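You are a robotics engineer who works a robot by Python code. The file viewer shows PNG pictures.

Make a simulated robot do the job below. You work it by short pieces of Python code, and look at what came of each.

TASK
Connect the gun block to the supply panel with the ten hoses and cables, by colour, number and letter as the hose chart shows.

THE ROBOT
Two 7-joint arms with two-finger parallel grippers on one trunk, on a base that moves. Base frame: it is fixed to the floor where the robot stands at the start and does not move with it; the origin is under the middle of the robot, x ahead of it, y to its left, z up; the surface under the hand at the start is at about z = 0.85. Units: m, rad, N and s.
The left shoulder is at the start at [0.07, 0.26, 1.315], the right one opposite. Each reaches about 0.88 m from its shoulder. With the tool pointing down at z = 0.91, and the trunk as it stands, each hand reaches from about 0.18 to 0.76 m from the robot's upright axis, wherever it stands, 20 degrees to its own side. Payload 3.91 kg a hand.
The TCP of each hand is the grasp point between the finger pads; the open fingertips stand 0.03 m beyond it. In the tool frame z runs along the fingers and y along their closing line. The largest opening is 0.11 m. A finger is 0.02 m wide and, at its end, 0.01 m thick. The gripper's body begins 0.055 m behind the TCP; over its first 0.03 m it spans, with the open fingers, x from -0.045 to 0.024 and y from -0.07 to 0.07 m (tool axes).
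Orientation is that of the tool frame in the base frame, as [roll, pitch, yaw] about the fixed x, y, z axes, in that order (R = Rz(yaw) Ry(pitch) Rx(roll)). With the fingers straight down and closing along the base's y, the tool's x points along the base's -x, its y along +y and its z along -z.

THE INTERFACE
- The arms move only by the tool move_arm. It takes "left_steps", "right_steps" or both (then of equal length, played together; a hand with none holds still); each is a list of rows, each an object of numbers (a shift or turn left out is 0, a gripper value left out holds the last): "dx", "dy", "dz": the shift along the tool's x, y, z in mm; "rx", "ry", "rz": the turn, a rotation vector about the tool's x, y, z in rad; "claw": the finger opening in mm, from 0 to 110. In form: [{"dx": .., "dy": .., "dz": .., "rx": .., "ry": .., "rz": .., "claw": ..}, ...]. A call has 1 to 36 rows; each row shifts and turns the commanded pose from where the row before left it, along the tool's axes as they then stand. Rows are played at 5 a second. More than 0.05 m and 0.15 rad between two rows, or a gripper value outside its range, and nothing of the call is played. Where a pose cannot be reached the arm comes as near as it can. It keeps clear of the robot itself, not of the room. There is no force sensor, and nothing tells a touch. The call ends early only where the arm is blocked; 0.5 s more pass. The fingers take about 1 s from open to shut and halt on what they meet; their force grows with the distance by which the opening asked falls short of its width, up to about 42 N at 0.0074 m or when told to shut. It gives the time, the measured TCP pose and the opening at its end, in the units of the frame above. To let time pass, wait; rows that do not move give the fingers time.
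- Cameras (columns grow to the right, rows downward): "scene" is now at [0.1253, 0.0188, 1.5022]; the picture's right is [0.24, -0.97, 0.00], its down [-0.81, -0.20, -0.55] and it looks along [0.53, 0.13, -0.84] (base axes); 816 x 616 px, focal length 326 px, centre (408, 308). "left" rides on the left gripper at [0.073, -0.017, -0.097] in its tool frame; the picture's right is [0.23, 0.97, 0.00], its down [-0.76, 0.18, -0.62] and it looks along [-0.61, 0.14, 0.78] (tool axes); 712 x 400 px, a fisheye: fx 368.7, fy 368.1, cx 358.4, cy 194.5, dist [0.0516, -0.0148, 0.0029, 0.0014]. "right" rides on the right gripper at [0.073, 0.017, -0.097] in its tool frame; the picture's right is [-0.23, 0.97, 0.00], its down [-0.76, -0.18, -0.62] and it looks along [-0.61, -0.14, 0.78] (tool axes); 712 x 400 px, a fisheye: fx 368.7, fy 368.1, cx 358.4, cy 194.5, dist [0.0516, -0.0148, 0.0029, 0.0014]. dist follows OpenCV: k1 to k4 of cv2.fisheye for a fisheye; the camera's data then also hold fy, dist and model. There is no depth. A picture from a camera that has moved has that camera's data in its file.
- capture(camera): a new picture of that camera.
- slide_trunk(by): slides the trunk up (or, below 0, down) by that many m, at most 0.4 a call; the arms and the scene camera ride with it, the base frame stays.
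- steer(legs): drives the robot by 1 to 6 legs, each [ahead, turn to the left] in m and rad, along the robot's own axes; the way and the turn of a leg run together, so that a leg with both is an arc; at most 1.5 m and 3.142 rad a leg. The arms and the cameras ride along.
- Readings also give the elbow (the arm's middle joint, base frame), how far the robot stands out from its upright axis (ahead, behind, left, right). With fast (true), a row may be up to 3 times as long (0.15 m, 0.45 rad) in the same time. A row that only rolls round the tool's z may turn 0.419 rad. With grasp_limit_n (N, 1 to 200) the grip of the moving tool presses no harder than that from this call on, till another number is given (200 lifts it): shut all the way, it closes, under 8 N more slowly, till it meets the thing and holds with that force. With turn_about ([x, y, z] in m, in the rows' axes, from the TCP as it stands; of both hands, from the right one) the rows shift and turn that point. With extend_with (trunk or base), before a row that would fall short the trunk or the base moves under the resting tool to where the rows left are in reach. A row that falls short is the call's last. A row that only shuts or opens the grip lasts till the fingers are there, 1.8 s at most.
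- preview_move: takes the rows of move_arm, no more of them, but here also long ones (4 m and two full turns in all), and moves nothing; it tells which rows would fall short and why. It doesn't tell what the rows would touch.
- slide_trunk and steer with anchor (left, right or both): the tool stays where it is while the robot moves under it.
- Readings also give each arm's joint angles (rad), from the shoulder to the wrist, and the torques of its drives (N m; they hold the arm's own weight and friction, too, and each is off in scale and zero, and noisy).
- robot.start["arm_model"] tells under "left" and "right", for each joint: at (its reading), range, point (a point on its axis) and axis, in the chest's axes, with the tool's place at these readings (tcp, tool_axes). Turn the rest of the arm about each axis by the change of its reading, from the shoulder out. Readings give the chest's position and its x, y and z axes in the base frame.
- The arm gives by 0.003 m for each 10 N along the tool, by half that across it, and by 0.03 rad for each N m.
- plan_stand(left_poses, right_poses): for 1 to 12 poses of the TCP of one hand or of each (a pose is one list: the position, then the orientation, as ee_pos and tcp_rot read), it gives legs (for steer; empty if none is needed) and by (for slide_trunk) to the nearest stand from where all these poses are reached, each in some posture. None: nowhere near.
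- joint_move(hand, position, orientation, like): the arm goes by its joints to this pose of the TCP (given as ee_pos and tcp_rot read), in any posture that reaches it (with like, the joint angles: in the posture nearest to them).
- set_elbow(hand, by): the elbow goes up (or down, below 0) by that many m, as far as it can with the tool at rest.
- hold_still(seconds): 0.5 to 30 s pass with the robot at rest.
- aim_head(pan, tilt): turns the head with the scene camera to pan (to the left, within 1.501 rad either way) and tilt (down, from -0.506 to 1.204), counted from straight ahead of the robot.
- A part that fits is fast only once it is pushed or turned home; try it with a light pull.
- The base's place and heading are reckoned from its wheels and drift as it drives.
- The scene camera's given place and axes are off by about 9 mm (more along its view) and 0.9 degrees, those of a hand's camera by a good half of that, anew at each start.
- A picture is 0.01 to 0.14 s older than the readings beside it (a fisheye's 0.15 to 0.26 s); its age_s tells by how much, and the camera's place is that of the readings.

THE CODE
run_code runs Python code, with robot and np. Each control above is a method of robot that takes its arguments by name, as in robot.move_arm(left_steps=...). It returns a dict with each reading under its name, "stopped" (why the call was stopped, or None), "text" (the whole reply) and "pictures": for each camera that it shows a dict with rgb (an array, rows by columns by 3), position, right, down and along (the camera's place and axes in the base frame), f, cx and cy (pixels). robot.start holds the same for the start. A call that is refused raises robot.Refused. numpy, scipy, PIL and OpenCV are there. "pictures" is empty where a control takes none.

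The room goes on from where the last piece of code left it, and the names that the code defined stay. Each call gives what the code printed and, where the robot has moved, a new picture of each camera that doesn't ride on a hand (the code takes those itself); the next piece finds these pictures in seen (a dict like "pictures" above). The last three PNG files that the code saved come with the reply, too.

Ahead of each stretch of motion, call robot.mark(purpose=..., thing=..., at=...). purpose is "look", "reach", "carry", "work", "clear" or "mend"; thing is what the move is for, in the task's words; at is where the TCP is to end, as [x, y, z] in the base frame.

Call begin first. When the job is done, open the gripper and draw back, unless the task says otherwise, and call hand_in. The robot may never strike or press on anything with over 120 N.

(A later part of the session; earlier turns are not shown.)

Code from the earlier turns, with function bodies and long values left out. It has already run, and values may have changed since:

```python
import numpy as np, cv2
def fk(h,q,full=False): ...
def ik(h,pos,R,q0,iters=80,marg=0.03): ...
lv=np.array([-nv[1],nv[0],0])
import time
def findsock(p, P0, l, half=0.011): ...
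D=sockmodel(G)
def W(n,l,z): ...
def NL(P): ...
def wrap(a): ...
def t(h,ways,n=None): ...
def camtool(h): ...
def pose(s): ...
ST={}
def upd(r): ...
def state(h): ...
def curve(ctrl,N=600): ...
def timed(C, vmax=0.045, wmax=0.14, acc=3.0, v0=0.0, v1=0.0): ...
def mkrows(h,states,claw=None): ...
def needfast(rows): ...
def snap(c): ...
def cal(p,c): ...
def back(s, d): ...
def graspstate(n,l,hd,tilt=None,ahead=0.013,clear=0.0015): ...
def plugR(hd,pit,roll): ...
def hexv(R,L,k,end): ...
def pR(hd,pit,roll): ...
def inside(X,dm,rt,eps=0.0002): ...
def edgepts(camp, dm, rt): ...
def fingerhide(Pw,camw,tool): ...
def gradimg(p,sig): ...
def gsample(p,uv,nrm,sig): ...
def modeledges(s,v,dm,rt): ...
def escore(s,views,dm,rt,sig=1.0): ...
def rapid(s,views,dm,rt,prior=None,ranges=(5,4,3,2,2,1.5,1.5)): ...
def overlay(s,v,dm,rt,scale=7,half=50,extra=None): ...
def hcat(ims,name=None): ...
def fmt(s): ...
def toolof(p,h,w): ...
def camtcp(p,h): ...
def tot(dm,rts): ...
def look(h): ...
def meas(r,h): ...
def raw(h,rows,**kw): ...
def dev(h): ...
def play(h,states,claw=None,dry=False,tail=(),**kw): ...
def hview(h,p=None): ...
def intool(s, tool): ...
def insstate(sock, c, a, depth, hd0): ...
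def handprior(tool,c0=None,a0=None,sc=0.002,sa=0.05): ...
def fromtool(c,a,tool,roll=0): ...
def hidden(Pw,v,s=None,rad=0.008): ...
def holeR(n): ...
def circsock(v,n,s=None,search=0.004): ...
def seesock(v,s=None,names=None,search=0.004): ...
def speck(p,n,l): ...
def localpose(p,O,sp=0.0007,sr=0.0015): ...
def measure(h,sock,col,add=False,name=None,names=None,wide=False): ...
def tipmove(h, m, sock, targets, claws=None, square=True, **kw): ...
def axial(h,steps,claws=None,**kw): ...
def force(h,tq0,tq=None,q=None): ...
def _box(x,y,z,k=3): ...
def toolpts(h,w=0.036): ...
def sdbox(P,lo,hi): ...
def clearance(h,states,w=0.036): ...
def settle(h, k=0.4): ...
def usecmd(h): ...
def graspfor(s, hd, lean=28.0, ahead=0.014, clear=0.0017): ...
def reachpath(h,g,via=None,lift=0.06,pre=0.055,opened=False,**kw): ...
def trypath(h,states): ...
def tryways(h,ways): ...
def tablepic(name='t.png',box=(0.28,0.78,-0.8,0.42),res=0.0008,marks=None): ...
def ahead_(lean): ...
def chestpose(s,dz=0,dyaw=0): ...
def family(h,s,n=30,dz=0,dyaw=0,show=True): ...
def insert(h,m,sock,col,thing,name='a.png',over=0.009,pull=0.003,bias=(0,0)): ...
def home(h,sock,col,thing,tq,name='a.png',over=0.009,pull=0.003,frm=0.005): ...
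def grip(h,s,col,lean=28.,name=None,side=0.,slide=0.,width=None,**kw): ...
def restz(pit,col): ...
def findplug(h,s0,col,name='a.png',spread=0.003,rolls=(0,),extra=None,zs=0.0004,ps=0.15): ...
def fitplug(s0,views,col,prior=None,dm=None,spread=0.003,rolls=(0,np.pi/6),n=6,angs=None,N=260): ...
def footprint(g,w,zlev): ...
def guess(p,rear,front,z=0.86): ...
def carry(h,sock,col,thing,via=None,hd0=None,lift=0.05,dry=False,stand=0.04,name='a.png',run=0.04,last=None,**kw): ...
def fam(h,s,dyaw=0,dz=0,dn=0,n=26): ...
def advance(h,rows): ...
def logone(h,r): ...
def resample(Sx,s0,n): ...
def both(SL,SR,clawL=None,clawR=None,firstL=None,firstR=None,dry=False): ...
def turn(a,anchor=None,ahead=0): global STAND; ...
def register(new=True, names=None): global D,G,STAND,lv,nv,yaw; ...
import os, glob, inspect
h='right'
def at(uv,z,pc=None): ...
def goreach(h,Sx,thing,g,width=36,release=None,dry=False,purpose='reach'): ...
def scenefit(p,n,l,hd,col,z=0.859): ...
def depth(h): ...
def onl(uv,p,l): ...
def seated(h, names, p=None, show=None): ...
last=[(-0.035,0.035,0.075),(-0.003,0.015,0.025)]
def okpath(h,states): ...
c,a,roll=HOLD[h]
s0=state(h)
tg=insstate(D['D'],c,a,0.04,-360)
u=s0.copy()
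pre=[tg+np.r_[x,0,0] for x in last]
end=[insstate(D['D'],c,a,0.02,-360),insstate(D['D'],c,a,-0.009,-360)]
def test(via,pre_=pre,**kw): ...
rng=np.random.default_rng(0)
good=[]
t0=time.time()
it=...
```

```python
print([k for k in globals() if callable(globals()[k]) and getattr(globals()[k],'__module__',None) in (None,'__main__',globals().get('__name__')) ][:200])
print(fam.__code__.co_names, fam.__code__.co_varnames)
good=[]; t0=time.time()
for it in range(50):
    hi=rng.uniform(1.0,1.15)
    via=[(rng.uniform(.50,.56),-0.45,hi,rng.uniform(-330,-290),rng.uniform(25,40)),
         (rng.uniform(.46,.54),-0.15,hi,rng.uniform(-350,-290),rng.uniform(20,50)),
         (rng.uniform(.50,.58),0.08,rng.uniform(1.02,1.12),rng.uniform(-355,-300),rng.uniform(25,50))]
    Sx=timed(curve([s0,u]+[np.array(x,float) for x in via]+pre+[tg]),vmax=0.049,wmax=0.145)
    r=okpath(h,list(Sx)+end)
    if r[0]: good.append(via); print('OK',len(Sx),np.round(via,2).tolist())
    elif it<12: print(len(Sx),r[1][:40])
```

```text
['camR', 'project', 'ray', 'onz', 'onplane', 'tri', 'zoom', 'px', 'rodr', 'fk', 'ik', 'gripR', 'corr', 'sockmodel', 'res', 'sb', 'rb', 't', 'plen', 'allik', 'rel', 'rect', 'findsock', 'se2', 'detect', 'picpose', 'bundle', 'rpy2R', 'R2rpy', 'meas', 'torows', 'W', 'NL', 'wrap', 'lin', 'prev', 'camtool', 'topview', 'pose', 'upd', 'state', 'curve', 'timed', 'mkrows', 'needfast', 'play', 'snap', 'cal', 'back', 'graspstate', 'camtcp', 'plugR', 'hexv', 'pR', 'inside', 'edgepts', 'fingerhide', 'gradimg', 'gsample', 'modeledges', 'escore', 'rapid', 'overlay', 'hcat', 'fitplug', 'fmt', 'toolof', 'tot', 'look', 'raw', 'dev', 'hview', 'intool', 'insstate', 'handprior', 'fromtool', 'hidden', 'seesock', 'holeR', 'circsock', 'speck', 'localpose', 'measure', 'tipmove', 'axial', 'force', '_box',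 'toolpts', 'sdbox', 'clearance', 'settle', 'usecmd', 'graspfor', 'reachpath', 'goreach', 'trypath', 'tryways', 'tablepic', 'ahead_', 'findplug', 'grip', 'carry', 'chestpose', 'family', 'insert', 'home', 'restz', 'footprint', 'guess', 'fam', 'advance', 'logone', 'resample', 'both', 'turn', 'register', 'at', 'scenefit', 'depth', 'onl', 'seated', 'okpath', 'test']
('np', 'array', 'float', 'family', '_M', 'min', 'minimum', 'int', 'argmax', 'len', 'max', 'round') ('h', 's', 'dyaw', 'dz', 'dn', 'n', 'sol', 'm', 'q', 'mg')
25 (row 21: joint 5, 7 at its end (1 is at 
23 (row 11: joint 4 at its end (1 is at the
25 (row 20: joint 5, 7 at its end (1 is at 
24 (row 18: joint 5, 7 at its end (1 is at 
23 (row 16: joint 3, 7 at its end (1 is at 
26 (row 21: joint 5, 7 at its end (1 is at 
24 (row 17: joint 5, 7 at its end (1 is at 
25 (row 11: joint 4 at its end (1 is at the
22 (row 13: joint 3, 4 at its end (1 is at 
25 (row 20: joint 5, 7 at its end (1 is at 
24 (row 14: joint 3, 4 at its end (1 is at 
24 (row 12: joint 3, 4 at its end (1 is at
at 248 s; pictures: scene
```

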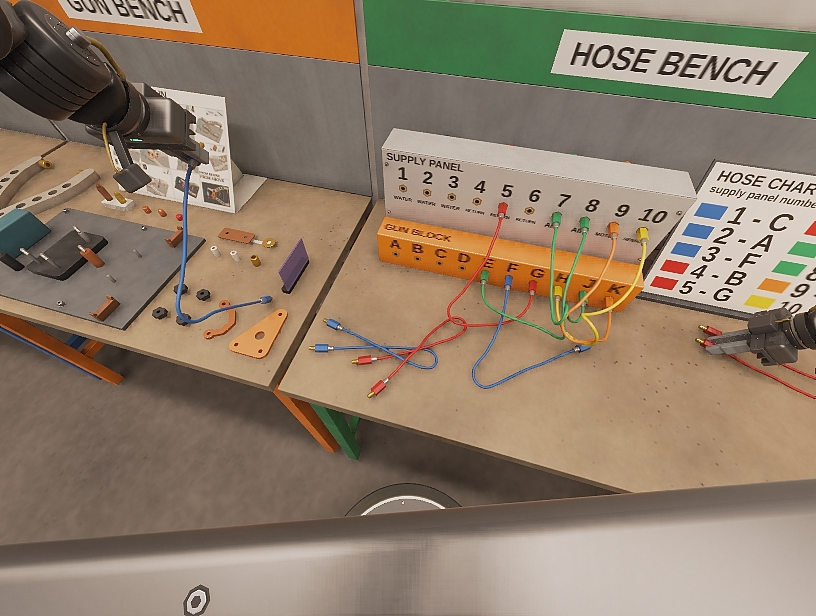

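```python
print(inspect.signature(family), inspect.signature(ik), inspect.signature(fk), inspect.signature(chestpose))
for dy in (0,-0.2,-0.35):
  for dep in (0.04,-0.009):
    s_=insstate(D['D'],c,a,dep,-360)
    sol=family(h,s_,dy,0,0,60) if True else None
    sol=sorted([np.array(q) for q in sol],key=lambda q:q[2])
    print('dyaw',dy,'dep',dep); 
    for q in sol[::max(1,len(sol)//7)]: print('   ',q.round(2))
```

```text
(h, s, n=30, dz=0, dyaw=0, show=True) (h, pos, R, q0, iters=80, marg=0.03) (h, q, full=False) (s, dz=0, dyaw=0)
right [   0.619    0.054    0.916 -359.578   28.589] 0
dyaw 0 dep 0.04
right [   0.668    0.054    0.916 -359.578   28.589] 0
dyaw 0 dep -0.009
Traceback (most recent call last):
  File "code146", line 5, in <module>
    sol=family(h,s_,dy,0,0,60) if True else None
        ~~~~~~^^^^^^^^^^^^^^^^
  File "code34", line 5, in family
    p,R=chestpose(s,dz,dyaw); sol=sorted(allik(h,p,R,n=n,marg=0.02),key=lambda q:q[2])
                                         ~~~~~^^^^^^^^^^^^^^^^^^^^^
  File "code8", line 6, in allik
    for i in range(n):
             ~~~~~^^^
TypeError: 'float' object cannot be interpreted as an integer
at 248 s; pictures: none, as the robot has not moved
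```

```python
for dy in (0,-0.2,-0.35):
  for dep in (0.04,-0.009):
    s_=insstate(D['D'],c,a,dep,-360)
    sol=family(h,s_,n=50,dyaw=dy,show=False)
    print('dyaw',dy,'dep',dep); last_=None
    for q in sol:
        if last_ is None or q[2]-last_>0.2: print('   ',np.round(q,2)); last_=q[2]
```

```text
dyaw 0 dep 0.04
    [ 1.71  0.   -2.55  1.58 -0.76 -0.34 -2.79]
    [ 1.61  0.13 -2.29  1.55 -0.96 -0.44 -2.93]
    [ 1.17  0.3  -1.44  1.45 -1.44 -0.88  2.96]
    [ 0.66  0.11 -0.99  1.45  1.44 -1.69 -0.18]
    [ 0.49  0.13 -0.54  1.62 -0.21 -1.65  1.04]
dyaw 0 dep -0.009
    [ 1.68  0.04 -2.55  1.4  -0.72 -0.24 -2.94]
    [ 1.16  0.3  -1.35  1.27 -1.29 -0.87  2.67]
    [ 0.58  0.07 -0.62  1.42  0.6  -1.55  0.31]
    [ 0.65  0.13 -0.41  1.37 -0.91 -1.52  1.6 ]
    [ 0.63 -0.36 -0.07  1.24  1.36 -1.06 -0.89]
dyaw -0.2 dep 0.04
    [ 1.68 -0.24 -2.55  1.34 -0.71 -0.18 -2.91]
    [ 1.26  0.04 -1.61  1.21 -1.23 -0.74  2.77]
    [ 1.16  0.05 -1.4   1.19 -1.29 -0.89  2.64]
    [ 0.61 -0.14 -0.82  1.3   0.92 -1.5   0.03]
    [ 0.58 -0.38 -0.5   1.18  1.32 -1.22 -0.62]
dyaw -0.2 dep -0.009
    [ 1.44 -0.06 -2.    1.03 -0.99 -0.38  2.82]
    [ 1.17  0.02 -1.34  0.97 -1.12 -0.85  2.35]
    [ 1.07  0.02 -1.13  0.98 -1.1  -1.01  2.17]
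    [ 0.87 -0.01 -0.77  1.07 -0.87 -1.3   1.7 ]
    [ 0.66 -0.28 -0.54  1.07  0.87 -1.3  -0.14]
dyaw -0.35 dep 0.04
    [ 1.45 -0.24 -2.06  1.04 -0.99 -0.36  2.88]
    [ 1.2  -0.15 -1.5   0.98 -1.14 -0.79  2.46]
    [ 1.03 -0.14 -1.14  0.99 -1.1  -1.09  2.15]
    [ 0.88 -0.14 -0.91  1.06 -0.93 -1.29  1.8 ]
dyaw -0.35 dep -0.009
    [ 1.49 -0.37 -2.38  0.78 -0.8  -0.03  2.92]
    [ 1.41 -0.32 -2.11  0.72 -0.91 -0.2   2.7 ]
    [ 1.34 -0.28 -1.87  0.68 -0.97 -0.37  2.51]
    [ 1.28 -0.25 -1.66  0.67 -0.99 -0.53  2.34]
    [ 1.11 -0.2  -1.18  0.72 -0.91 -0.93  1.93]
    [ 0.83 -0.22 -0.76  0.93 -0.28 -1.3   1.04]
at 248 s; pictures: none, as the robot has not moved
```

```python
usecmd(h); s0=state(h); u=s0.copy(); u[2]+=0.06
t1=np.array((0.50,-0.22,1.10,-300,23.))
Sx=timed(curve([s0,u,np.array((0.53,-0.46,1.08,-292,25.)),t1]),vmax=0.04)
print(len(Sx),okpath(h,Sx), fam(h,t1,dyaw=-0.346))
usecmd('left'); print(fam('left',state('left'),dyaw=-0.346))
if okpath(h,Sx)[0]:
    robot.mark(purpose='carry',thing='red hose plug to socket D',at=W(*tg[:3]).tolist()); usecmd(h)
    play(h,Sx); settle(h)
    if ST['right_grip_width']>0.0145: r=turn(0.404-ST['robot x, y, heading'][2],anchor='both')
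```

```text
15 (True, '') n13 marg 0.42 [ 1.8  0.8 -1.8  2.1 -1.   0.   1.8]
n7 marg 0.37 [-0.2  2.1  0.3  2.1 -0.9 -0.2  2.6]
right 15 rows t 251.6 stopped None at [ 501.  -218.7 1099.6] [-299.9   23.1] err [ 1.   1.3 -0.4] grip 0.0174 q [ 1.89  1.37 -1.81  2.4  -1.2  -0.04  1.9 ] chest z 1.3165 
    read-cmd [-0.2  1.1  1.4] cam-cmd [ 1.   1.3 -0.4] rot [ 2.4 -1.5 -2.2]
t 255.4 stopped None [-0.0006, -0.0008, 0.412] chest z 1.3165
left [ 495.8  504.7 1228.9] [12.3 38.2] moved [-2.  3.  1.] [ 2.36  1.32 -2.    2.11 -1.39 -0.22  2.52]
right [ 501.8 -217.2 1101.4] [-299.8   22.8] moved [1. 3. 1.] [ 1.81  0.82 -1.81  2.09 -1.04  0.02  1.81]
at 256 s; pictures: scene
```

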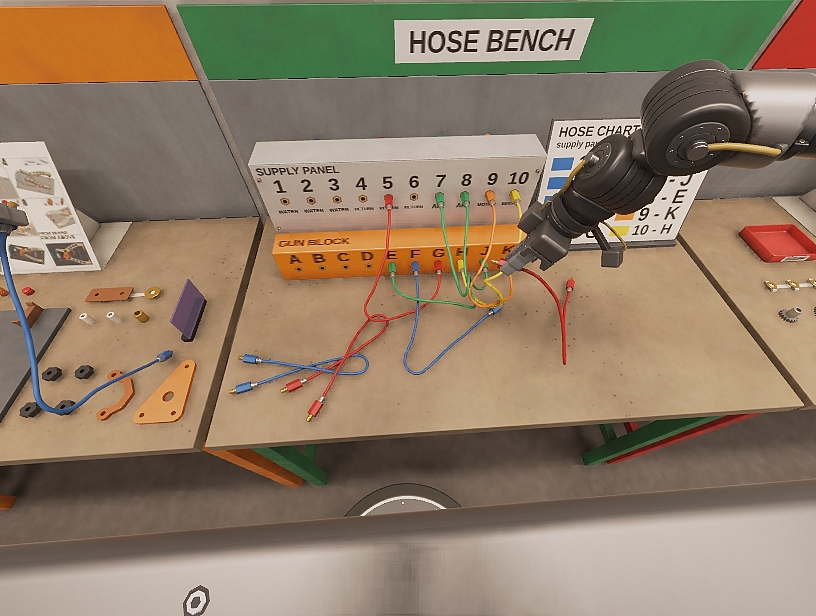

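```python
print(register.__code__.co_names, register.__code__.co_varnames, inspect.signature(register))
pc=cal(snap('scene'),'scene')
for k in ['1','2','3','4','6','A','B','C','D']:
    f=findsock(pc,D[k],lv)
    if f is not None: print(k,(NL(f[1]-D[k])*1e3).round(1))
for via in [[(0.52,0.06,1.10,-325,26)],[(0.54,0.07,1.08,-335,30)]]:
    Sx=carry(h,'D','r','red hose plug to socket D',via=via,lift=0,last=last,dry=True)
```

```text
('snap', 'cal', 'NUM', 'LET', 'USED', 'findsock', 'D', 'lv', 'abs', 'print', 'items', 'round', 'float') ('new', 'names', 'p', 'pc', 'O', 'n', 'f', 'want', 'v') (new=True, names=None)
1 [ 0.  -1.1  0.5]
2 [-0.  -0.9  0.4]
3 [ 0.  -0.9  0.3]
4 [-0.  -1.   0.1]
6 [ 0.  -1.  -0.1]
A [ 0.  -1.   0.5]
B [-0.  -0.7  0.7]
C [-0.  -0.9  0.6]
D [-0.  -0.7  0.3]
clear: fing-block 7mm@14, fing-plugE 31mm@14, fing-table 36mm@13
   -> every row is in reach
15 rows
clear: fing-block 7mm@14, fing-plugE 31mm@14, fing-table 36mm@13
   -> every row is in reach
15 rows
at 256 s; pictures: scene
```

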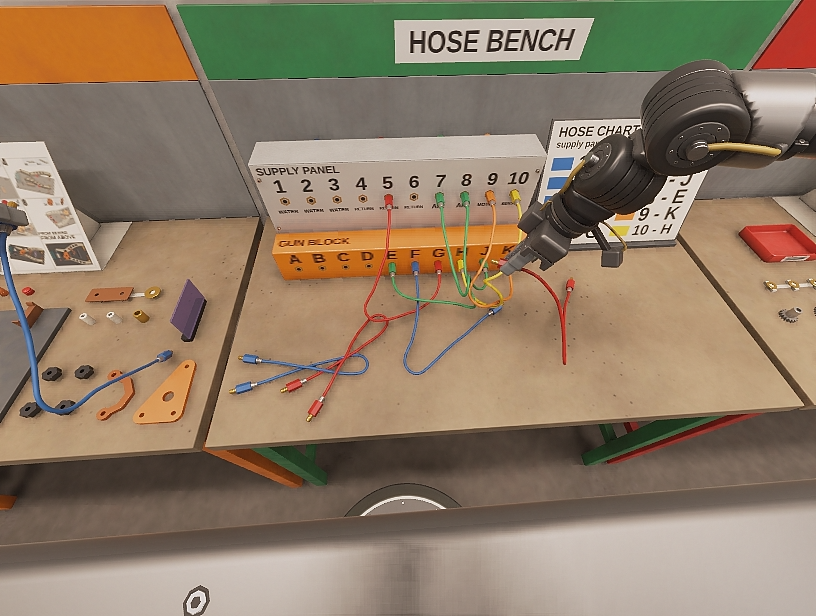

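```python
usecmd(h); s0=state(h); good=[]
for it in range(60):
    via=[(rng.uniform(.38,.43),rng.uniform(-0.22,-0.17),rng.uniform(1.26,1.33),rng.uniform(-310,-270),rng.uniform(20,40)),
         (rng.uniform(.35,.40),rng.uniform(-0.06,0.0),rng.uniform(1.28,1.36),rng.uniform(-310,-260),rng.uniform(20,40)),
         (rng.uniform(.48,.56),0.07,rng.uniform(1.08,1.15),rng.uniform(-335,-295),rng.uniform(22,35))]
    Sx=timed(curve([s0]+[np.array(x,float) for x in via]+pre+[tg]),vmax=0.04,wmax=0.145)
    r=okpath(h,list(Sx)+end)
    if r[0]: good.append(via); print('OK',len(Sx),np.round(via,2).tolist())
    elif it<12: print(len(Sx),r[1][:40])
```

```text
OK 25 [[0.42, -0.22, 1.29, -287.43, 31.5], [0.35, -0.02, 1.36, -273.92, 31.95], [0.5, 0.07, 1.1, -333.82, 25.53]]
OK 26 [[0.41, -0.19, 1.27, -296.19, 31.03], [0.38, -0.05, 1.35, -267.15, 37.17], [0.53, 0.07, 1.13, -303.39, 28.47]]
OK 27 [[0.39, -0.2, 1.31, -280.39, 22.23], [0.36, -0.04, 1.36, -302.99, 20.87], [0.5, 0.07, 1.13, -297.31, 22.45]]
OK 24 [[0.38, -0.18, 1.29, -304.07, 36.35], [0.36, -0.03, 1.3, -267.33, 28.87], [0.56, 0.07, 1.13, -329.57, 28.26]]
OK 25 [[0.42, -0.21, 1.31, -270.05, 25.35], [0.36, -0.02, 1.29, -270.42, 23.6], [0.53, 0.07, 1.08, -327.28, 31.05]]
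OK 25 [[0.41, -0.21, 1.27, -280.63, 39.98], [0.36, -0.01, 1.28, -286.43, 38.49], [0.53, 0.07, 1.1, -306.22, 29.41]]
OK 25 [[0.41, -0.18, 1.31, -292.34, 33.38], [0.38, -0.04, 1.29, -282.33, 26.47], [0.54, 0.07, 1.14, -308.61, 25.4]]
OK 25 [[0.4, -0.17, 1.29, -298.42, 35.85], [0.4, -0.03, 1.33, -280.95, 32.16], [0.54, 0.07, 1.11, -314.53, 23.57]]
OK 27 [[0.41, -0.18, 1.27, -273.7, 22.77], [0.37, -0.03, 1.36, -276.0, 31.9], [0.53, 0.07, 1.11, -296.24, 34.29]]
OK 24 [[0.39, -0.22, 1.28, -307.95, 37.21], [0.37, -0.01, 1.32, -306.98, 37.5], [0.5, 0.07, 1.13, -333.63, 22.29]]
OK 25 [[0.4, -0.19, 1.32, -271.77, 21.01], [0.36, -0.02, 1.32, -287.05, 37.38], [0.54, 0.07, 1.11, -326.24, 22.39]]
OK 23 [[0.4, -0.18, 1.27, -278.54, 23.78], [0.4, -0.05, 1.31, -294.06, 39.95], [0.51, 0.07, 1.13, -321.23, 27.97]]
OK 24 [[0.41, -0.19, 1.28, -303.32, 38.87], [0.38, -0.03, 1.31, -264.49, 24.71], [0.5, 0.07, 1.13, -320.77, 29.47]]
OK 25 [[0.39, -0.17, 1.32, -277.2, 20.84], [0.35, -0.06, 1.31, -293.75, 37.02], [0.55, 0.07, 1.14, -315.68, 29.27]]
OK 24 [[0.4, -0.2, 1.27, -277.94, 31.6], [0.38, -0.03, 1.29, -268.56, 33.52], [0.52, 0.07, 1.1, -332.13, 33.22]]
OK 26 [[0.41, -0.18, 1.32, -295.94, 28.12], [0.4, -0.05, 1.32, -277.81, 22.79], [0.51, 0.07, 1.1, -297.12, 22.01]]
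OK 23 [[0.39, -0.17, 1.28, -301.83, 36.37], [0.39, -0.04, 1.31, -293.72, 36.65], [0.49, 0.07, 1.12, -321.49, 22.56]]
OK 24 [[0.42, -0.2, 1.3, -296.73, 23.57], [0.38, -0.03, 1.34, -270.22, 32.87], [0.49, 0.07, 1.1, -327.87, 22.67]]
OK 23 [[0.42, -0.2, 1.3, -290.35, 28.68], [0.4, -0.03, 1.29, -305.46, 29.62], [0.49, 0.07, 1.12, -314.83, 33.0]]
OK 25 [[0.41, -0.17, 1.31, -277.2, 31.22], [0.37, -0.01, 1.35, -282.79, 37.9], [0.52, 0.07, 1.13, -323.09, 32.64]]
OK 27 [[0.38, -0.19, 1.32, -303.21, 23.2], [0.35, -0.04, 1.31, -264.91, 38.11], [0.53, 0.07, 1.12, -299.82, 30.57]]
OK 24 [[0.39, -0.21, 1.28, -276.68, 37.77], [0.39, -0.01, 1.29, -279.51, 31.81], [0.5, 0.07, 1.15, -334.4, 26.31]]
OK 24 [[0.42, -0.2, 1.27, -283.94, 28.39], [0.36, -0.05, 1.36, -275.27, 38.68], [0.55, 0.07, 1.1, -331.8, 33.83]]
OK 24 [[0.41, -0.21, 1.29, -290.44, 32.24], [0.35, -0.05, 1.29, -266.12, 29.32], [0.54, 0.07, 1.13, -327.34, 29.55]]
OK 26 [[0.39, -0.21, 1.31, -297.63, 34.48], [0.36, -0.01, 1.33, -271.55, 37.41], [0.52, 0.07, 1.1, -316.38, 22.32]]
OK 24 [[0.4, -0.2, 1.26, -306.14, 32.84], [0.35, -0.04, 1.3, -309.51, 21.49], [0.55, 0.07, 1.13, -324.31, 31.31]]
OK 25 [[0.39, -0.18, 1.27, -286.29, 39.95], [0.4, -0.06, 1.33, -286.2, 21.03], [0.54, 0.07, 1.12, -309.95, 23.77]]
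OK 26 [[0.39, -0.18, 1.32, -295.76, 39.68], [0.36, -0.05, 1.34, -297.13, 39.09], [0.48, 0.07, 1.12, -302.9, 31.63]]
OK 25 [[0.43, -0.21, 1.3, -304.79, 22.91], [0.39, -0.02, 1.34, -266.35, 23.74], [0.54, 0.07, 1.14, -325.28, 28.36]]
OK 25 [[0.4, -0.22, 1.32, -279.91, 20.22], [0.37, -0.01, 1.36, -297.74, 39.04], [0.52, 0.07, 1.08, -334.41, 23.25]]
OK 25 [[0.41, -0.17, 1.32, -271.36, 38.61], [0.39, -0.01, 1.33, -275.35, 38.92], [0.53, 0.07, 1.09, -313.72, 32.28]]
OK 28 [[0.39, -0.22, 1.32, -306.43, 23.08], [0.38, -0.03, 1.34, -273.76, 21.49], [0.52, 0.07, 1.13, -295.43, 32.37]]
OK 26 [[0.42, -0.2, 1.3, -307.82, 36.0], [0.38, -0.02, 1.36, -269.16, 24.5], [0.49, 0.07, 1.1, -307.94, 22.51]]
OK 26 [[0.42, -0.19, 1.32, -296.34, 26.48], [0.36, -0.05, 1.3, -293.65, 28.28], [0.52, 0.07, 1.15, -298.35, 23.2]]
OK 24 [[0.39, -0.19, 1.28, -296.6, 39.95], [0.4, -0.05, 1.33, -262.3, 23.93], [0.53, 0.07, 1.11, -328.16, 32.01]]
OK 26 [[0.42, -0.18, 1.3, -298.6, 27.6], [0.37, -0.03, 1.33, -284.86, 37.02], [0.53, 0.07, 1.14, -300.38, 24.96]]
OK 25 [[0.39, -0.19, 1.31, -299.05, 38.48], [0.37, -0.04, 1.35, -303.78, 39.92], [0.56, 0.07, 1.14, -315.38, 33.5]]
OK 25 [[0.4, -0.21, 1.32, -286.74, 23.92], [0.36, -0.02, 1.3, -301.11, 26.02], [0.49, 0.07, 1.13, -306.37, 25.31]]
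OK 25 [[0.42, -0.17, 1.32, -283.42, 28.92], [0.35, -0.0, 1.34, -297.55, 36.0], [0.48, 0.07, 1.15, -330.08, 23.34]]
OK 26 [[0.42, -0.22, 1.28, -301.18, 24.89], [0.37, -0.02, 1.32, -260.83, 37.96], [0.51, 0.07, 1.12, -304.53, 23.39]]
OK 24 [[0.41, -0.18, 1.31, -308.74, 38.91], [0.35, -0.05, 1.3, -277.24, 30.04], [0.48, 0.07, 1.1, -327.06, 30.96]]
OK 26 [[0.42, -0.18, 1.27, -296.53, 22.59], [0.39, -0.01, 1.34, -275.88, 30.54], [0.55, 0.07, 1.09, -301.3, 27.41]]
OK 26 [[0.41, -0.19, 1.29, -304.05, 33.72], [0.38, -0.03, 1.35, -265.02, 24.29], [0.52, 0.07, 1.09, -311.9, 28.02]]
OK 23 [[0.41, -0.17, 1.29, -271.56, 24.92], [0.39, -0.02, 1.31, -305.24, 30.96], [0.55, 0.07, 1.12, -326.22, 27.3]]
OK 25 [[0.43, -0.19, 1.32, -309.85, 20.82], [0.38, -0.04, 1.35, -277.08, 28.24], [0.53, 0.07, 1.14, -312.71, 22.8]]
OK 24 [[0.4, -0.2, 1.28, -287.5, 34.09], [0.38, -0.04, 1.34, -281.33, 29.83], [0.49, 0.07, 1.15, -329.37, 26.24]]
OK 25 [[0.41, -0.18, 1.27, -273.21, 39.37], [0.39, -0.02, 1.32, -262.16, 33.98], [0.55, 0.07, 1.13, -334.4, 25.1]]
OK 25 [[0.41, -0.18, 1.31, -286.88, 22.32], [0.38, -0.04, 1.32, -283.5, 35.72], [0.55, 0.07, 1.08, -316.48, 30.9]]
OK 26 [[0.4, -0.18, 1.26, -303.41, 30.87], [0.35, -0.02, 1.35, -268.29, 34.0], [0.55, 0.07, 1.13, -307.08, 22.04]]
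OK 26 [[0.39, -0.19, 1.32, -271.32, 35.6], [0.36, -0.04, 1.34, -283.33, 24.8], [0.51, 0.07, 1.1, -316.13, 34.81]]
OK 25 [[0.4, -0.21, 1.29, -277.58, 21.55], [0.39, -0.01, 1.31, -262.49, 37.92], [0.56, 0.07, 1.15, -322.32, 34.2]]
OK 25 [[0.39, -0.19, 1.3, -298.83, 36.54], [0.35, -0.0, 1.29, -263.53, 21.43], [0.54, 0.07, 1.09, -330.05, 26.53]]
OK 26 [[0.39, -0.22, 1.27, -306.65, 38.6], [0.4, -0.05, 1.33, -306.18, 29.06], [0.53, 0.07, 1.14, -299.42, 23.1]]
OK 23 [[0.41, -0.18, 1.28, -301.21, 39.48], [0.38, -0.05, 1.3, -280.18, 35.66], [0.56, 0.07, 1.12, -325.17, 25.27]]
OK 23 [[0.43, -0.17, 1.3, -290.26, 23.86], [0.37, -0.02, 1.3, -292.57, 26.74], [0.48, 0.07, 1.13, -326.18, 33.79]]
OK 27 [[0.43, -0.22, 1.32, -298.43, 30.26], [0.39, -0.02, 1.33, -297.87, 20.72], [0.55, 0.07, 1.11, -300.36, 30.99]]
OK 24 [[0.4, -0.2, 1.29, -285.32, 31.09], [0.39, -0.01, 1.31, -296.29, 30.27], [0.5, 0.07, 1.11, -313.04, 24.74]]
OK 23 [[0.41, -0.19, 1.27, -276.99, 29.39], [0.37, -0.03, 1.29, -285.07, 22.14], [0.49, 0.07, 1.14, -311.48, 31.63]]
OK 25 [[0.39, -0.22, 1.29, -297.61, 21.68], [0.36, -0.02, 1.29, -262.88, 20.22], [0.51, 0.07, 1.11, -327.2, 31.22]]
OK 25 [[0.43, -0.2, 1.27, -298.1, 22.6], [0.39, -0.04, 1.33, -297.21, 20.76], [0.52, 0.07, 1.13, -301.28, 25.9]]
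at 256 s; pictures: scene
```

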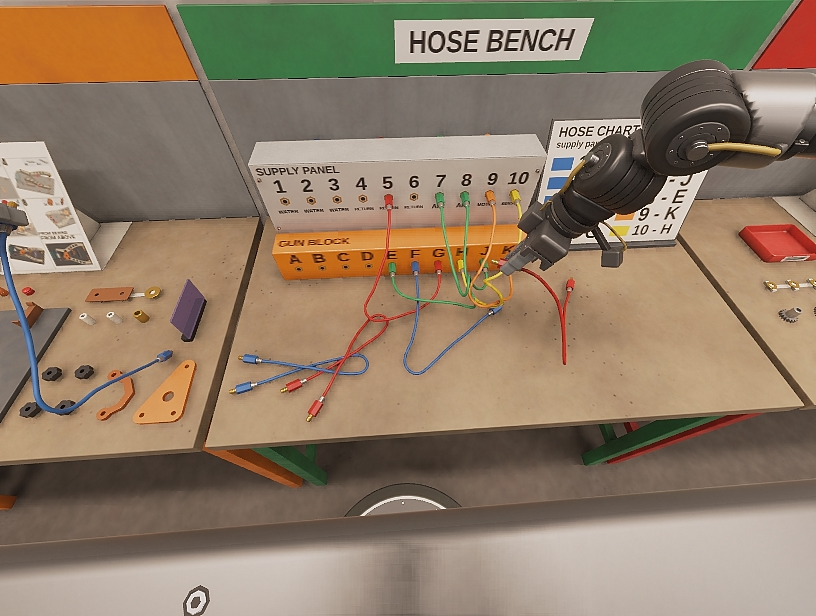

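```python
via=[(0.39,-0.20,1.30,-295,28),(0.36,-0.02,1.34,-295,30),(0.51,0.07,1.12,-325,27)]
m=carry(h,'D','r','red hose plug to socket D',via=via,lift=0,last=last,vmax=0.038)
```

```text
clear: fing-block 7mm@25, fing-plugE 31mm@25, fing-table 36mm@24
   -> every row is in reach
right 26 rows t 261.5 stopped None at [618.5  54.1 915.5] [-359.4   28.4] err [-0.7 -0.1 -0.8] grip 0.0174 q [ 1.31 -0.17 -1.74  1.   -1.1  -0.6   2.65] chest z 1.317 
    read-cmd [ 0.3  0.2 -0.3] cam-cmd [-0.7 -0.1 -0.8] rot [ 0.3  3.  -3.6]
sockets off l,z: A(-1.5,-3.6|r4.69 n48 c0.34) B(-1.3,-3.6|r4.73 n48 c0.29) C(-1.2,-3.5|r4.73 n48 c0.27) D(-1.3,-3.4|r4.72 n30 c0.25)
in hand [-1.1 -0.  26.8] lean 28.5 side -0.4 | tip-socket [-26.9   1.4   3.3] plug yaw,pitch,roll [ 0.3  0.  -0.7] | pic corr [ 1.2  2.7 -1.4 -0.8  2.   1.4]
at 261 s; pictures: scene, a.png
```

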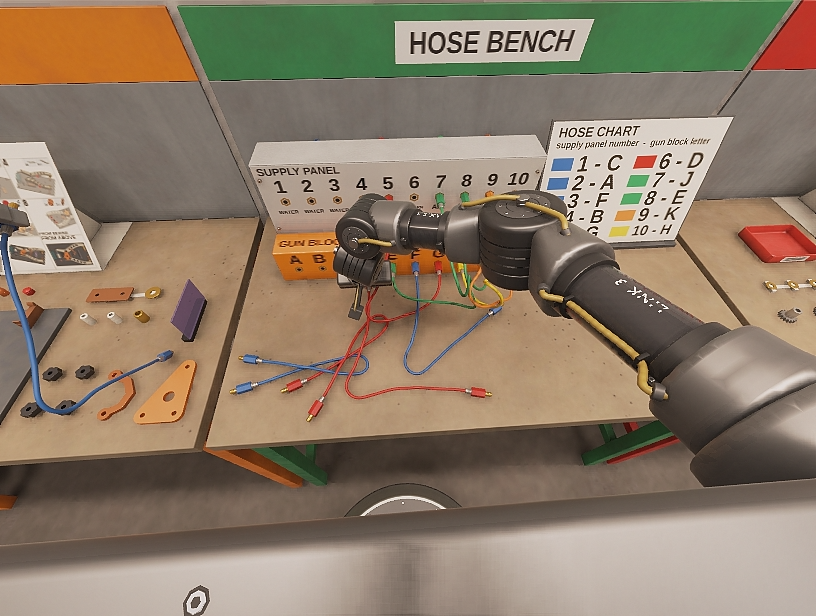

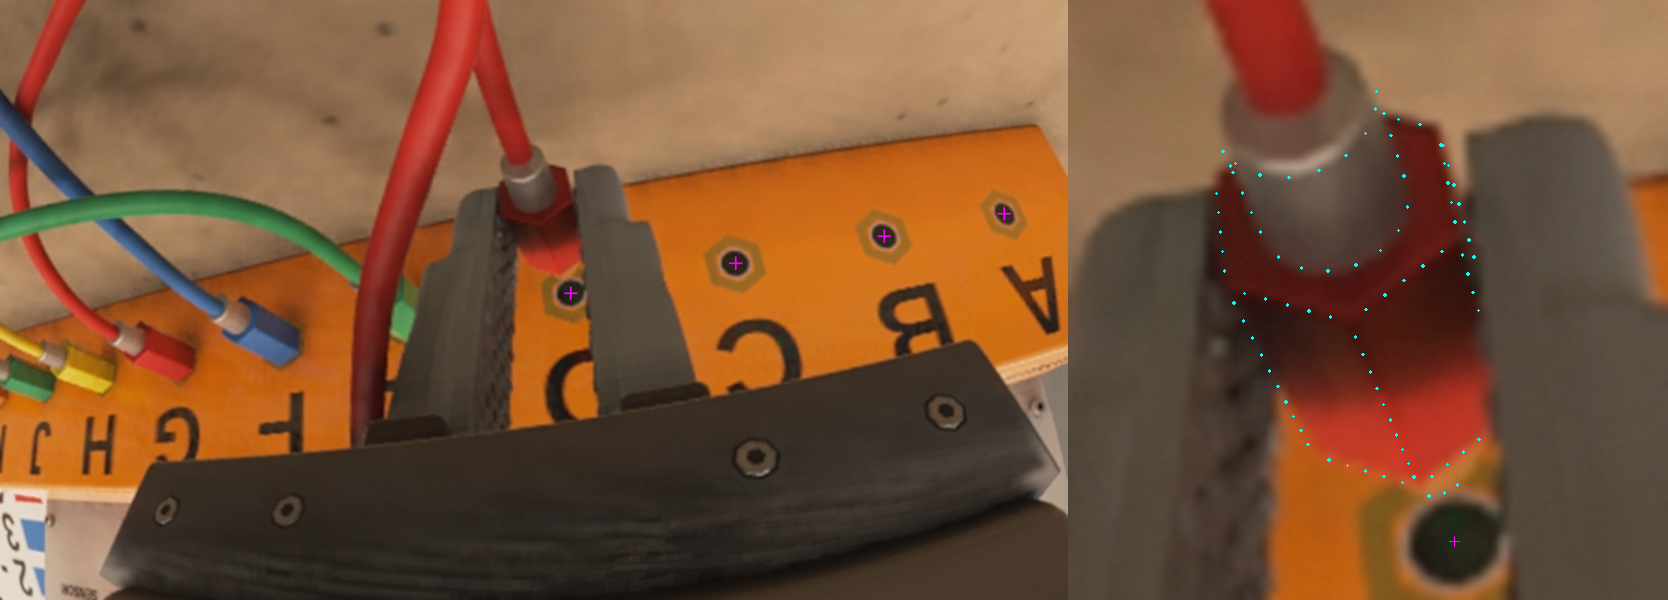

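```python
ok,m3=insert(h,m,'D','r','the red plug',bias=(0.0,0.0002))
```

```text
t 263.0 stopped None read-cmd [0.  0.4 1.3] cam-cmd [-0.2  0.2  0.8] rot [ 2.1 -4.  -0. ] tq [15.18, -0.96, 3.65, -0.58, 0.84, -0.9, -0.03]
sockets off l,z: B(-1.3,-1.3|r4.75 n48 c0.31) C(-1.0,-1.2|r4.75 n48 c0.29) D?(-6.1,2.2|r4.67 n11 c0.67)
in hand [-0.9  0.2 26.4] lean 28.2 side 0.1 | tip-socket [4.7 0.1 0.4] plug yaw,pitch,roll [ 0.2  0.7 -0.4] | pic corr [ 0.7  0.9 -1.1 -0.4  1.   0.5]
  entered: force [ 5.8  0.7 -6.6]
t 264.4 stopped None read-cmd [-6.9  1.   2.6] cam-cmd [-7.9  0.8  2.3] rot [ 4.5 12.2  1.5] tq [20.43, 1.08, 3.53, -5.55, 4.1, -3.24, -0.21] grip 0.0174
sockets off l,z: B(-1.0,-0.3|r4.76 n48 c0.31) C(-0.5,-0.3|r4.78 n48 c0.30)
in hand [-0.7  0.1 26. ] lean 28.2 side -0.1 | tip-socket [14.1 -0.   0.6] plug yaw,pitch,roll [-0.1 -0.3 -0.3] | pic corr [ 0.1  0.3 -0.9 -0.1  0.7 -0.1]
  pressed: force [25.   3.  -9.7]
t 265.2 stopped None read-cmd [3.5 0.9 2.1] cam-cmd [4.4 0.5 1.8] rot [ 1.6 -8.5  0.9] tq [13.25, -2.05, 3.82, 1.43, -0.52, 0.56, -0.1] grip 0.0174
sockets off l,z: B(-0.7,-0.5|r4.78 n48 c0.32) C(-0.5,-0.5|r4.80 n48 c0.31)
in hand [-0.9  0.1 26.2] lean 28.0 side -0.1 | tip-socket [14.3  0.   0.8] plug yaw,pitch,roll [ 0.1  1.1 -1.1] | pic corr [ 0.4  0.4 -0.4 -0.2  0.5  0.1]
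  pulled: force [-3.7  0.1 -5.1]
HOLDS
at 265 s; pictures: scene, a.png
```

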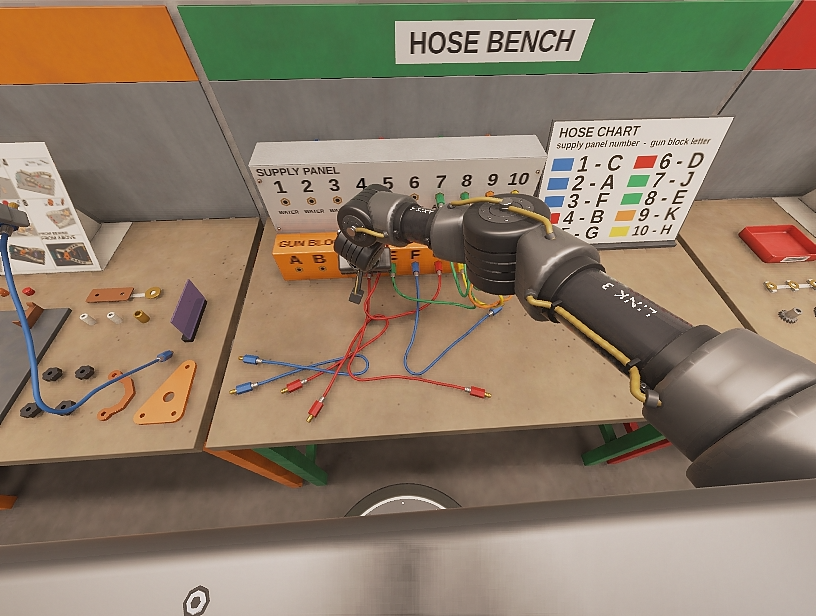

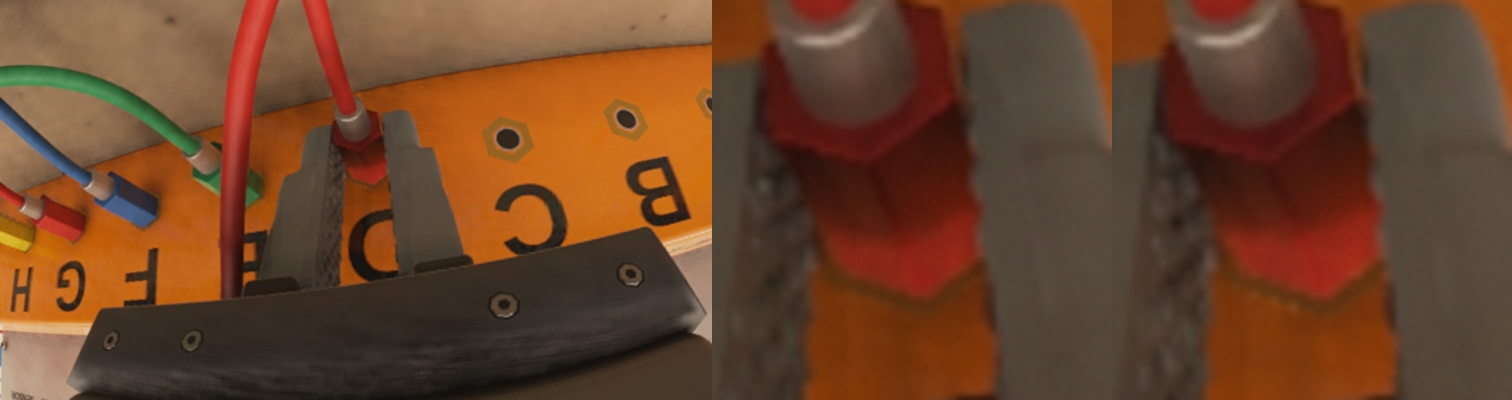

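```python
p=tablepic('t.png',box=(0.28,0.74,-0.34,0.40),res=0.0005)
print(at((479,393),0.859,p))
```

```text
[ 0.3558 -0.1686  0.859 ]
at 265 s; pictures: t.png
```

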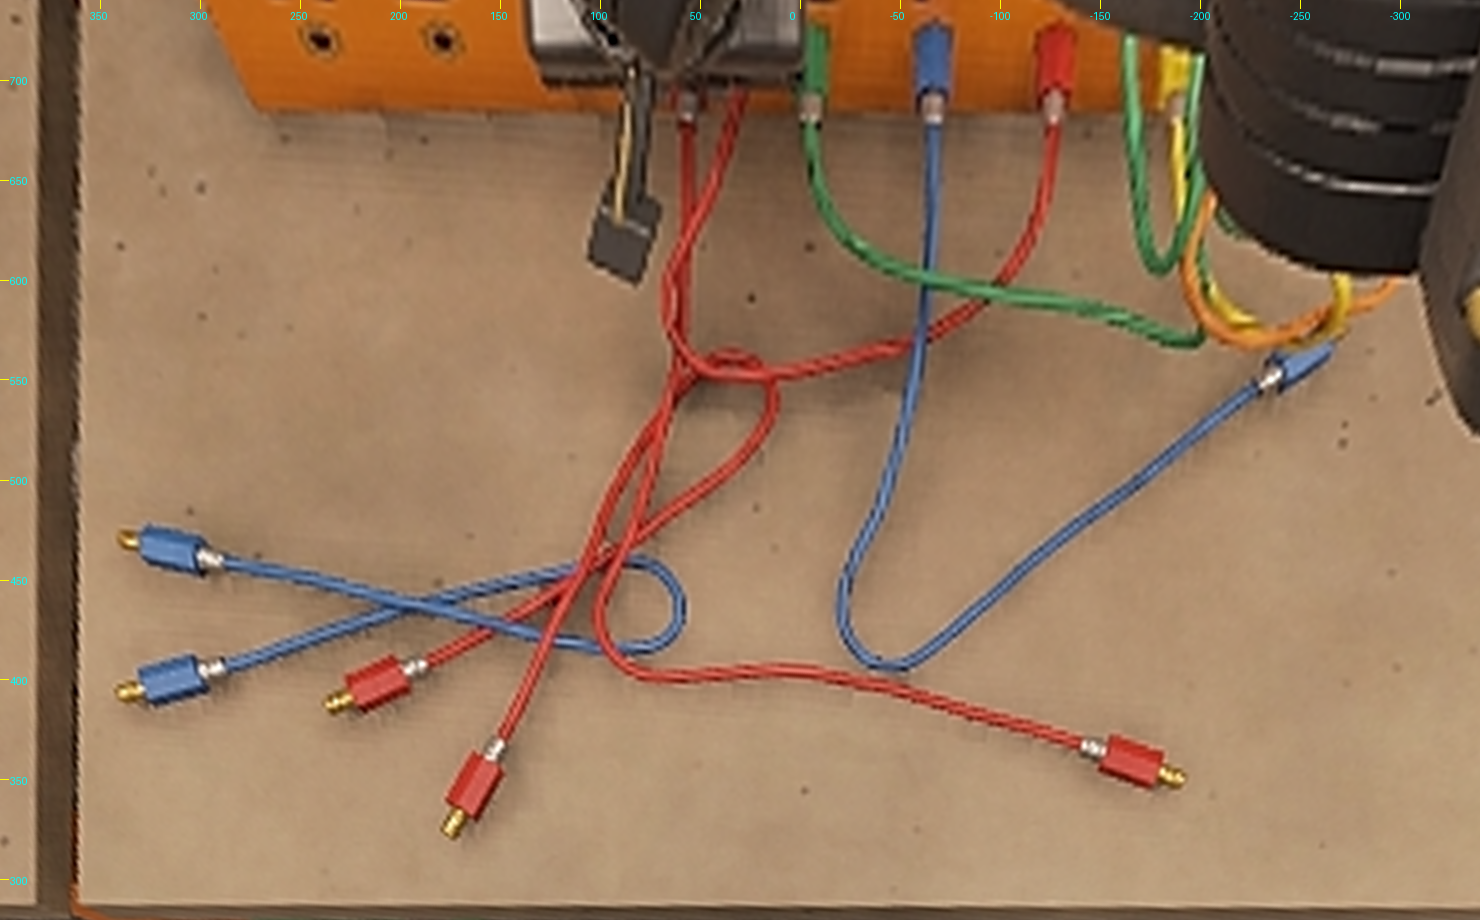

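```python
s_r3b=scenefit(p,0.359,-0.166,-108,'r'); s_r3b[4]=0
g=graspfor(s_r3b,np.degrees(s_r3b[3]),28,ahead=ahead_(28),clear=0.0005)
usecmd(h); s0=state(h)
for via in [[(0.57,0.07,1.06,-330,24),(0.46,-0.02,1.09,-220,15),(0.39,-0.09,1.02,-135,22)]]:
    Sx=reachpath(h,g,via=via,lift=0.07,pre=0.055,wmax=0.17)
    print(len(Sx),okpath(h,list(Sx)+[g])); print(Sx[:8].round(3))
    if okpath(h,list(Sx)+[g])[0] and goreach(h,Sx,'red hose plug (for socket 6)',g,width=28,release=28):
        s=findplug(h,s_r3b,'r',rolls=(0,0.5)); s[5]=wrap(s[5]*6)/6
```

```text
[ 358.7 -164.6  859. ] [-107.7    2.    -0.7]
31 (True, '')
[[   0.651    0.053    0.921 -359.749   28.538]
 [   0.64     0.053    0.942 -358.929   28.413]
 [   0.621    0.056    0.975 -355.272   27.855]
 [   0.6      0.06     1.011 -346.799   26.563]
 [   0.584    0.063    1.033 -337.259   25.266]
 [   0.572    0.06     1.046 -327.69    24.214]
 [   0.561    0.056    1.055 -318.109   23.264]
 [   0.55     0.05     1.061 -308.523   22.371]]
clear: fing-table 1mm@31, fing-plugD 4mm@0, fing-block 13mm@0
32 rows t 272.3 stopped None read-cmd [-1.2  0.8 -0.3] cam-cmd [-1.6  1.3 -1.8] rot [-3.6  3.   2.4] q [ 1.64 -0.15 -2.29  1.84 -1.24  0.19 -0.92] chest z 1.3196
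plug [ 357.9 -165.   856.8] [-109.9    0.    -0.3] score 4.6 moved [-0.8 -0.4 -2.2] dz -1.4
at 273 s; pictures: scene, a.png
```

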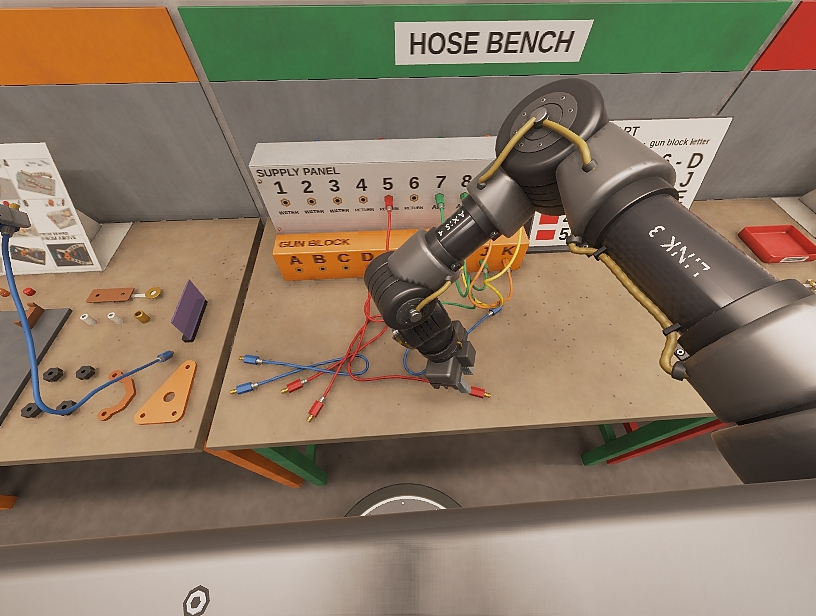

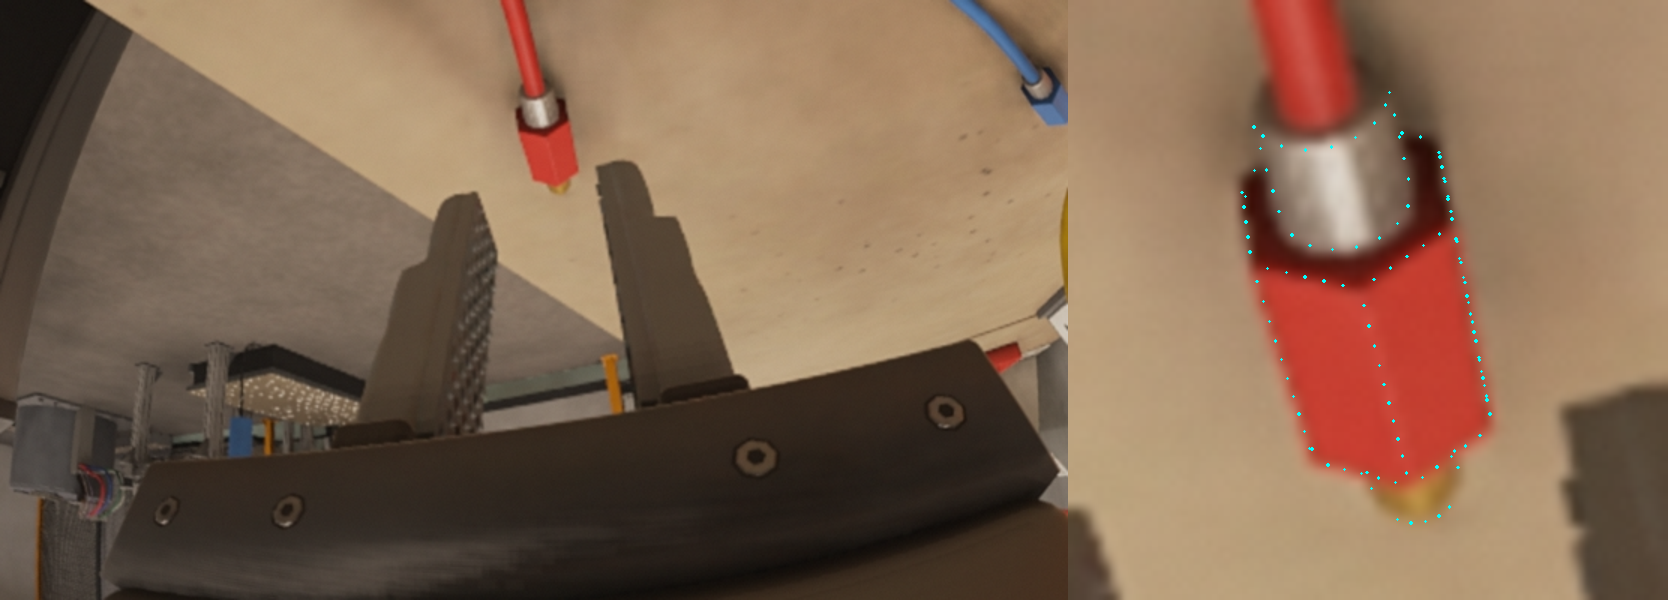

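```python
ok=grip(h,s,'r',lean=28,name='b.png',direct=True); print(ok)
if ok:
    via=[(0.41,-0.13,1.06,-145,22),(0.50,-0.09,1.14,-225,15),(0.60,-0.065,1.11,-320,24)]
    m=carry(h,'6','r','red hose plug to panel socket 6',via=via,lift=0.06,run=0.03,wmax=0.17)
```

```text
right 10 rows t 274.9 stopped None at [ 364.1 -151.2  882.5] [-110.3   28.3] err [1.4 0.6 1.8] grip 0.0172 q [ 1.54 -0.11 -2.36  1.78 -1.2   0.11 -0.94] chest z 1.3196 
    read-cmd [ 0.5  1.2 -0.7] cam-cmd [0.5 1.6 0.3] rot [ 3.9 -2.8  6.1]
in hand [-0.4  0.1 27.4] lean 28.8 roll 0.4 planned [-1.1  0.  27.7] score 4.1 depth 8.3
True
clear: fing-panel 5mm@30, body-panel 16mm@30, fing-table 30mm@0
   -> every row is in reach
right 31 rows t 281.5 stopped None at [ 692.3  -63.4 1063.1] [-360.    29.1] err [ 1.8 -1.6 -1. ] grip 0.0172 q [ 1.61  0.09 -1.72  1.18 -1.21 -0.35  2.63] chest z 1.318 
    read-cmd [ 1.5 -0.9 -2. ] cam-cmd [ 1.8 -1.6 -1. ] rot [ 2.  -4.3  1.1]
sockets off l,z: 3(-2.9,0.1|r4.73 n46 c0.32) 4(-2.4,0.1|r4.74 n48 c0.26) 6(-1.7,0.2|r4.69 n33 c0.23)
in hand [ 0.4  0.2 26.4] lean 28.3 side 0.2 | tip-socket [-25.3   0.3   0.2] plug yaw,pitch,roll [0.3 0.7 1.4] | pic corr [ 1.3 -0.4 -1.1  0.5  1.5  0.4]
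at 282 s; pictures: scene, b.png, a.png
```

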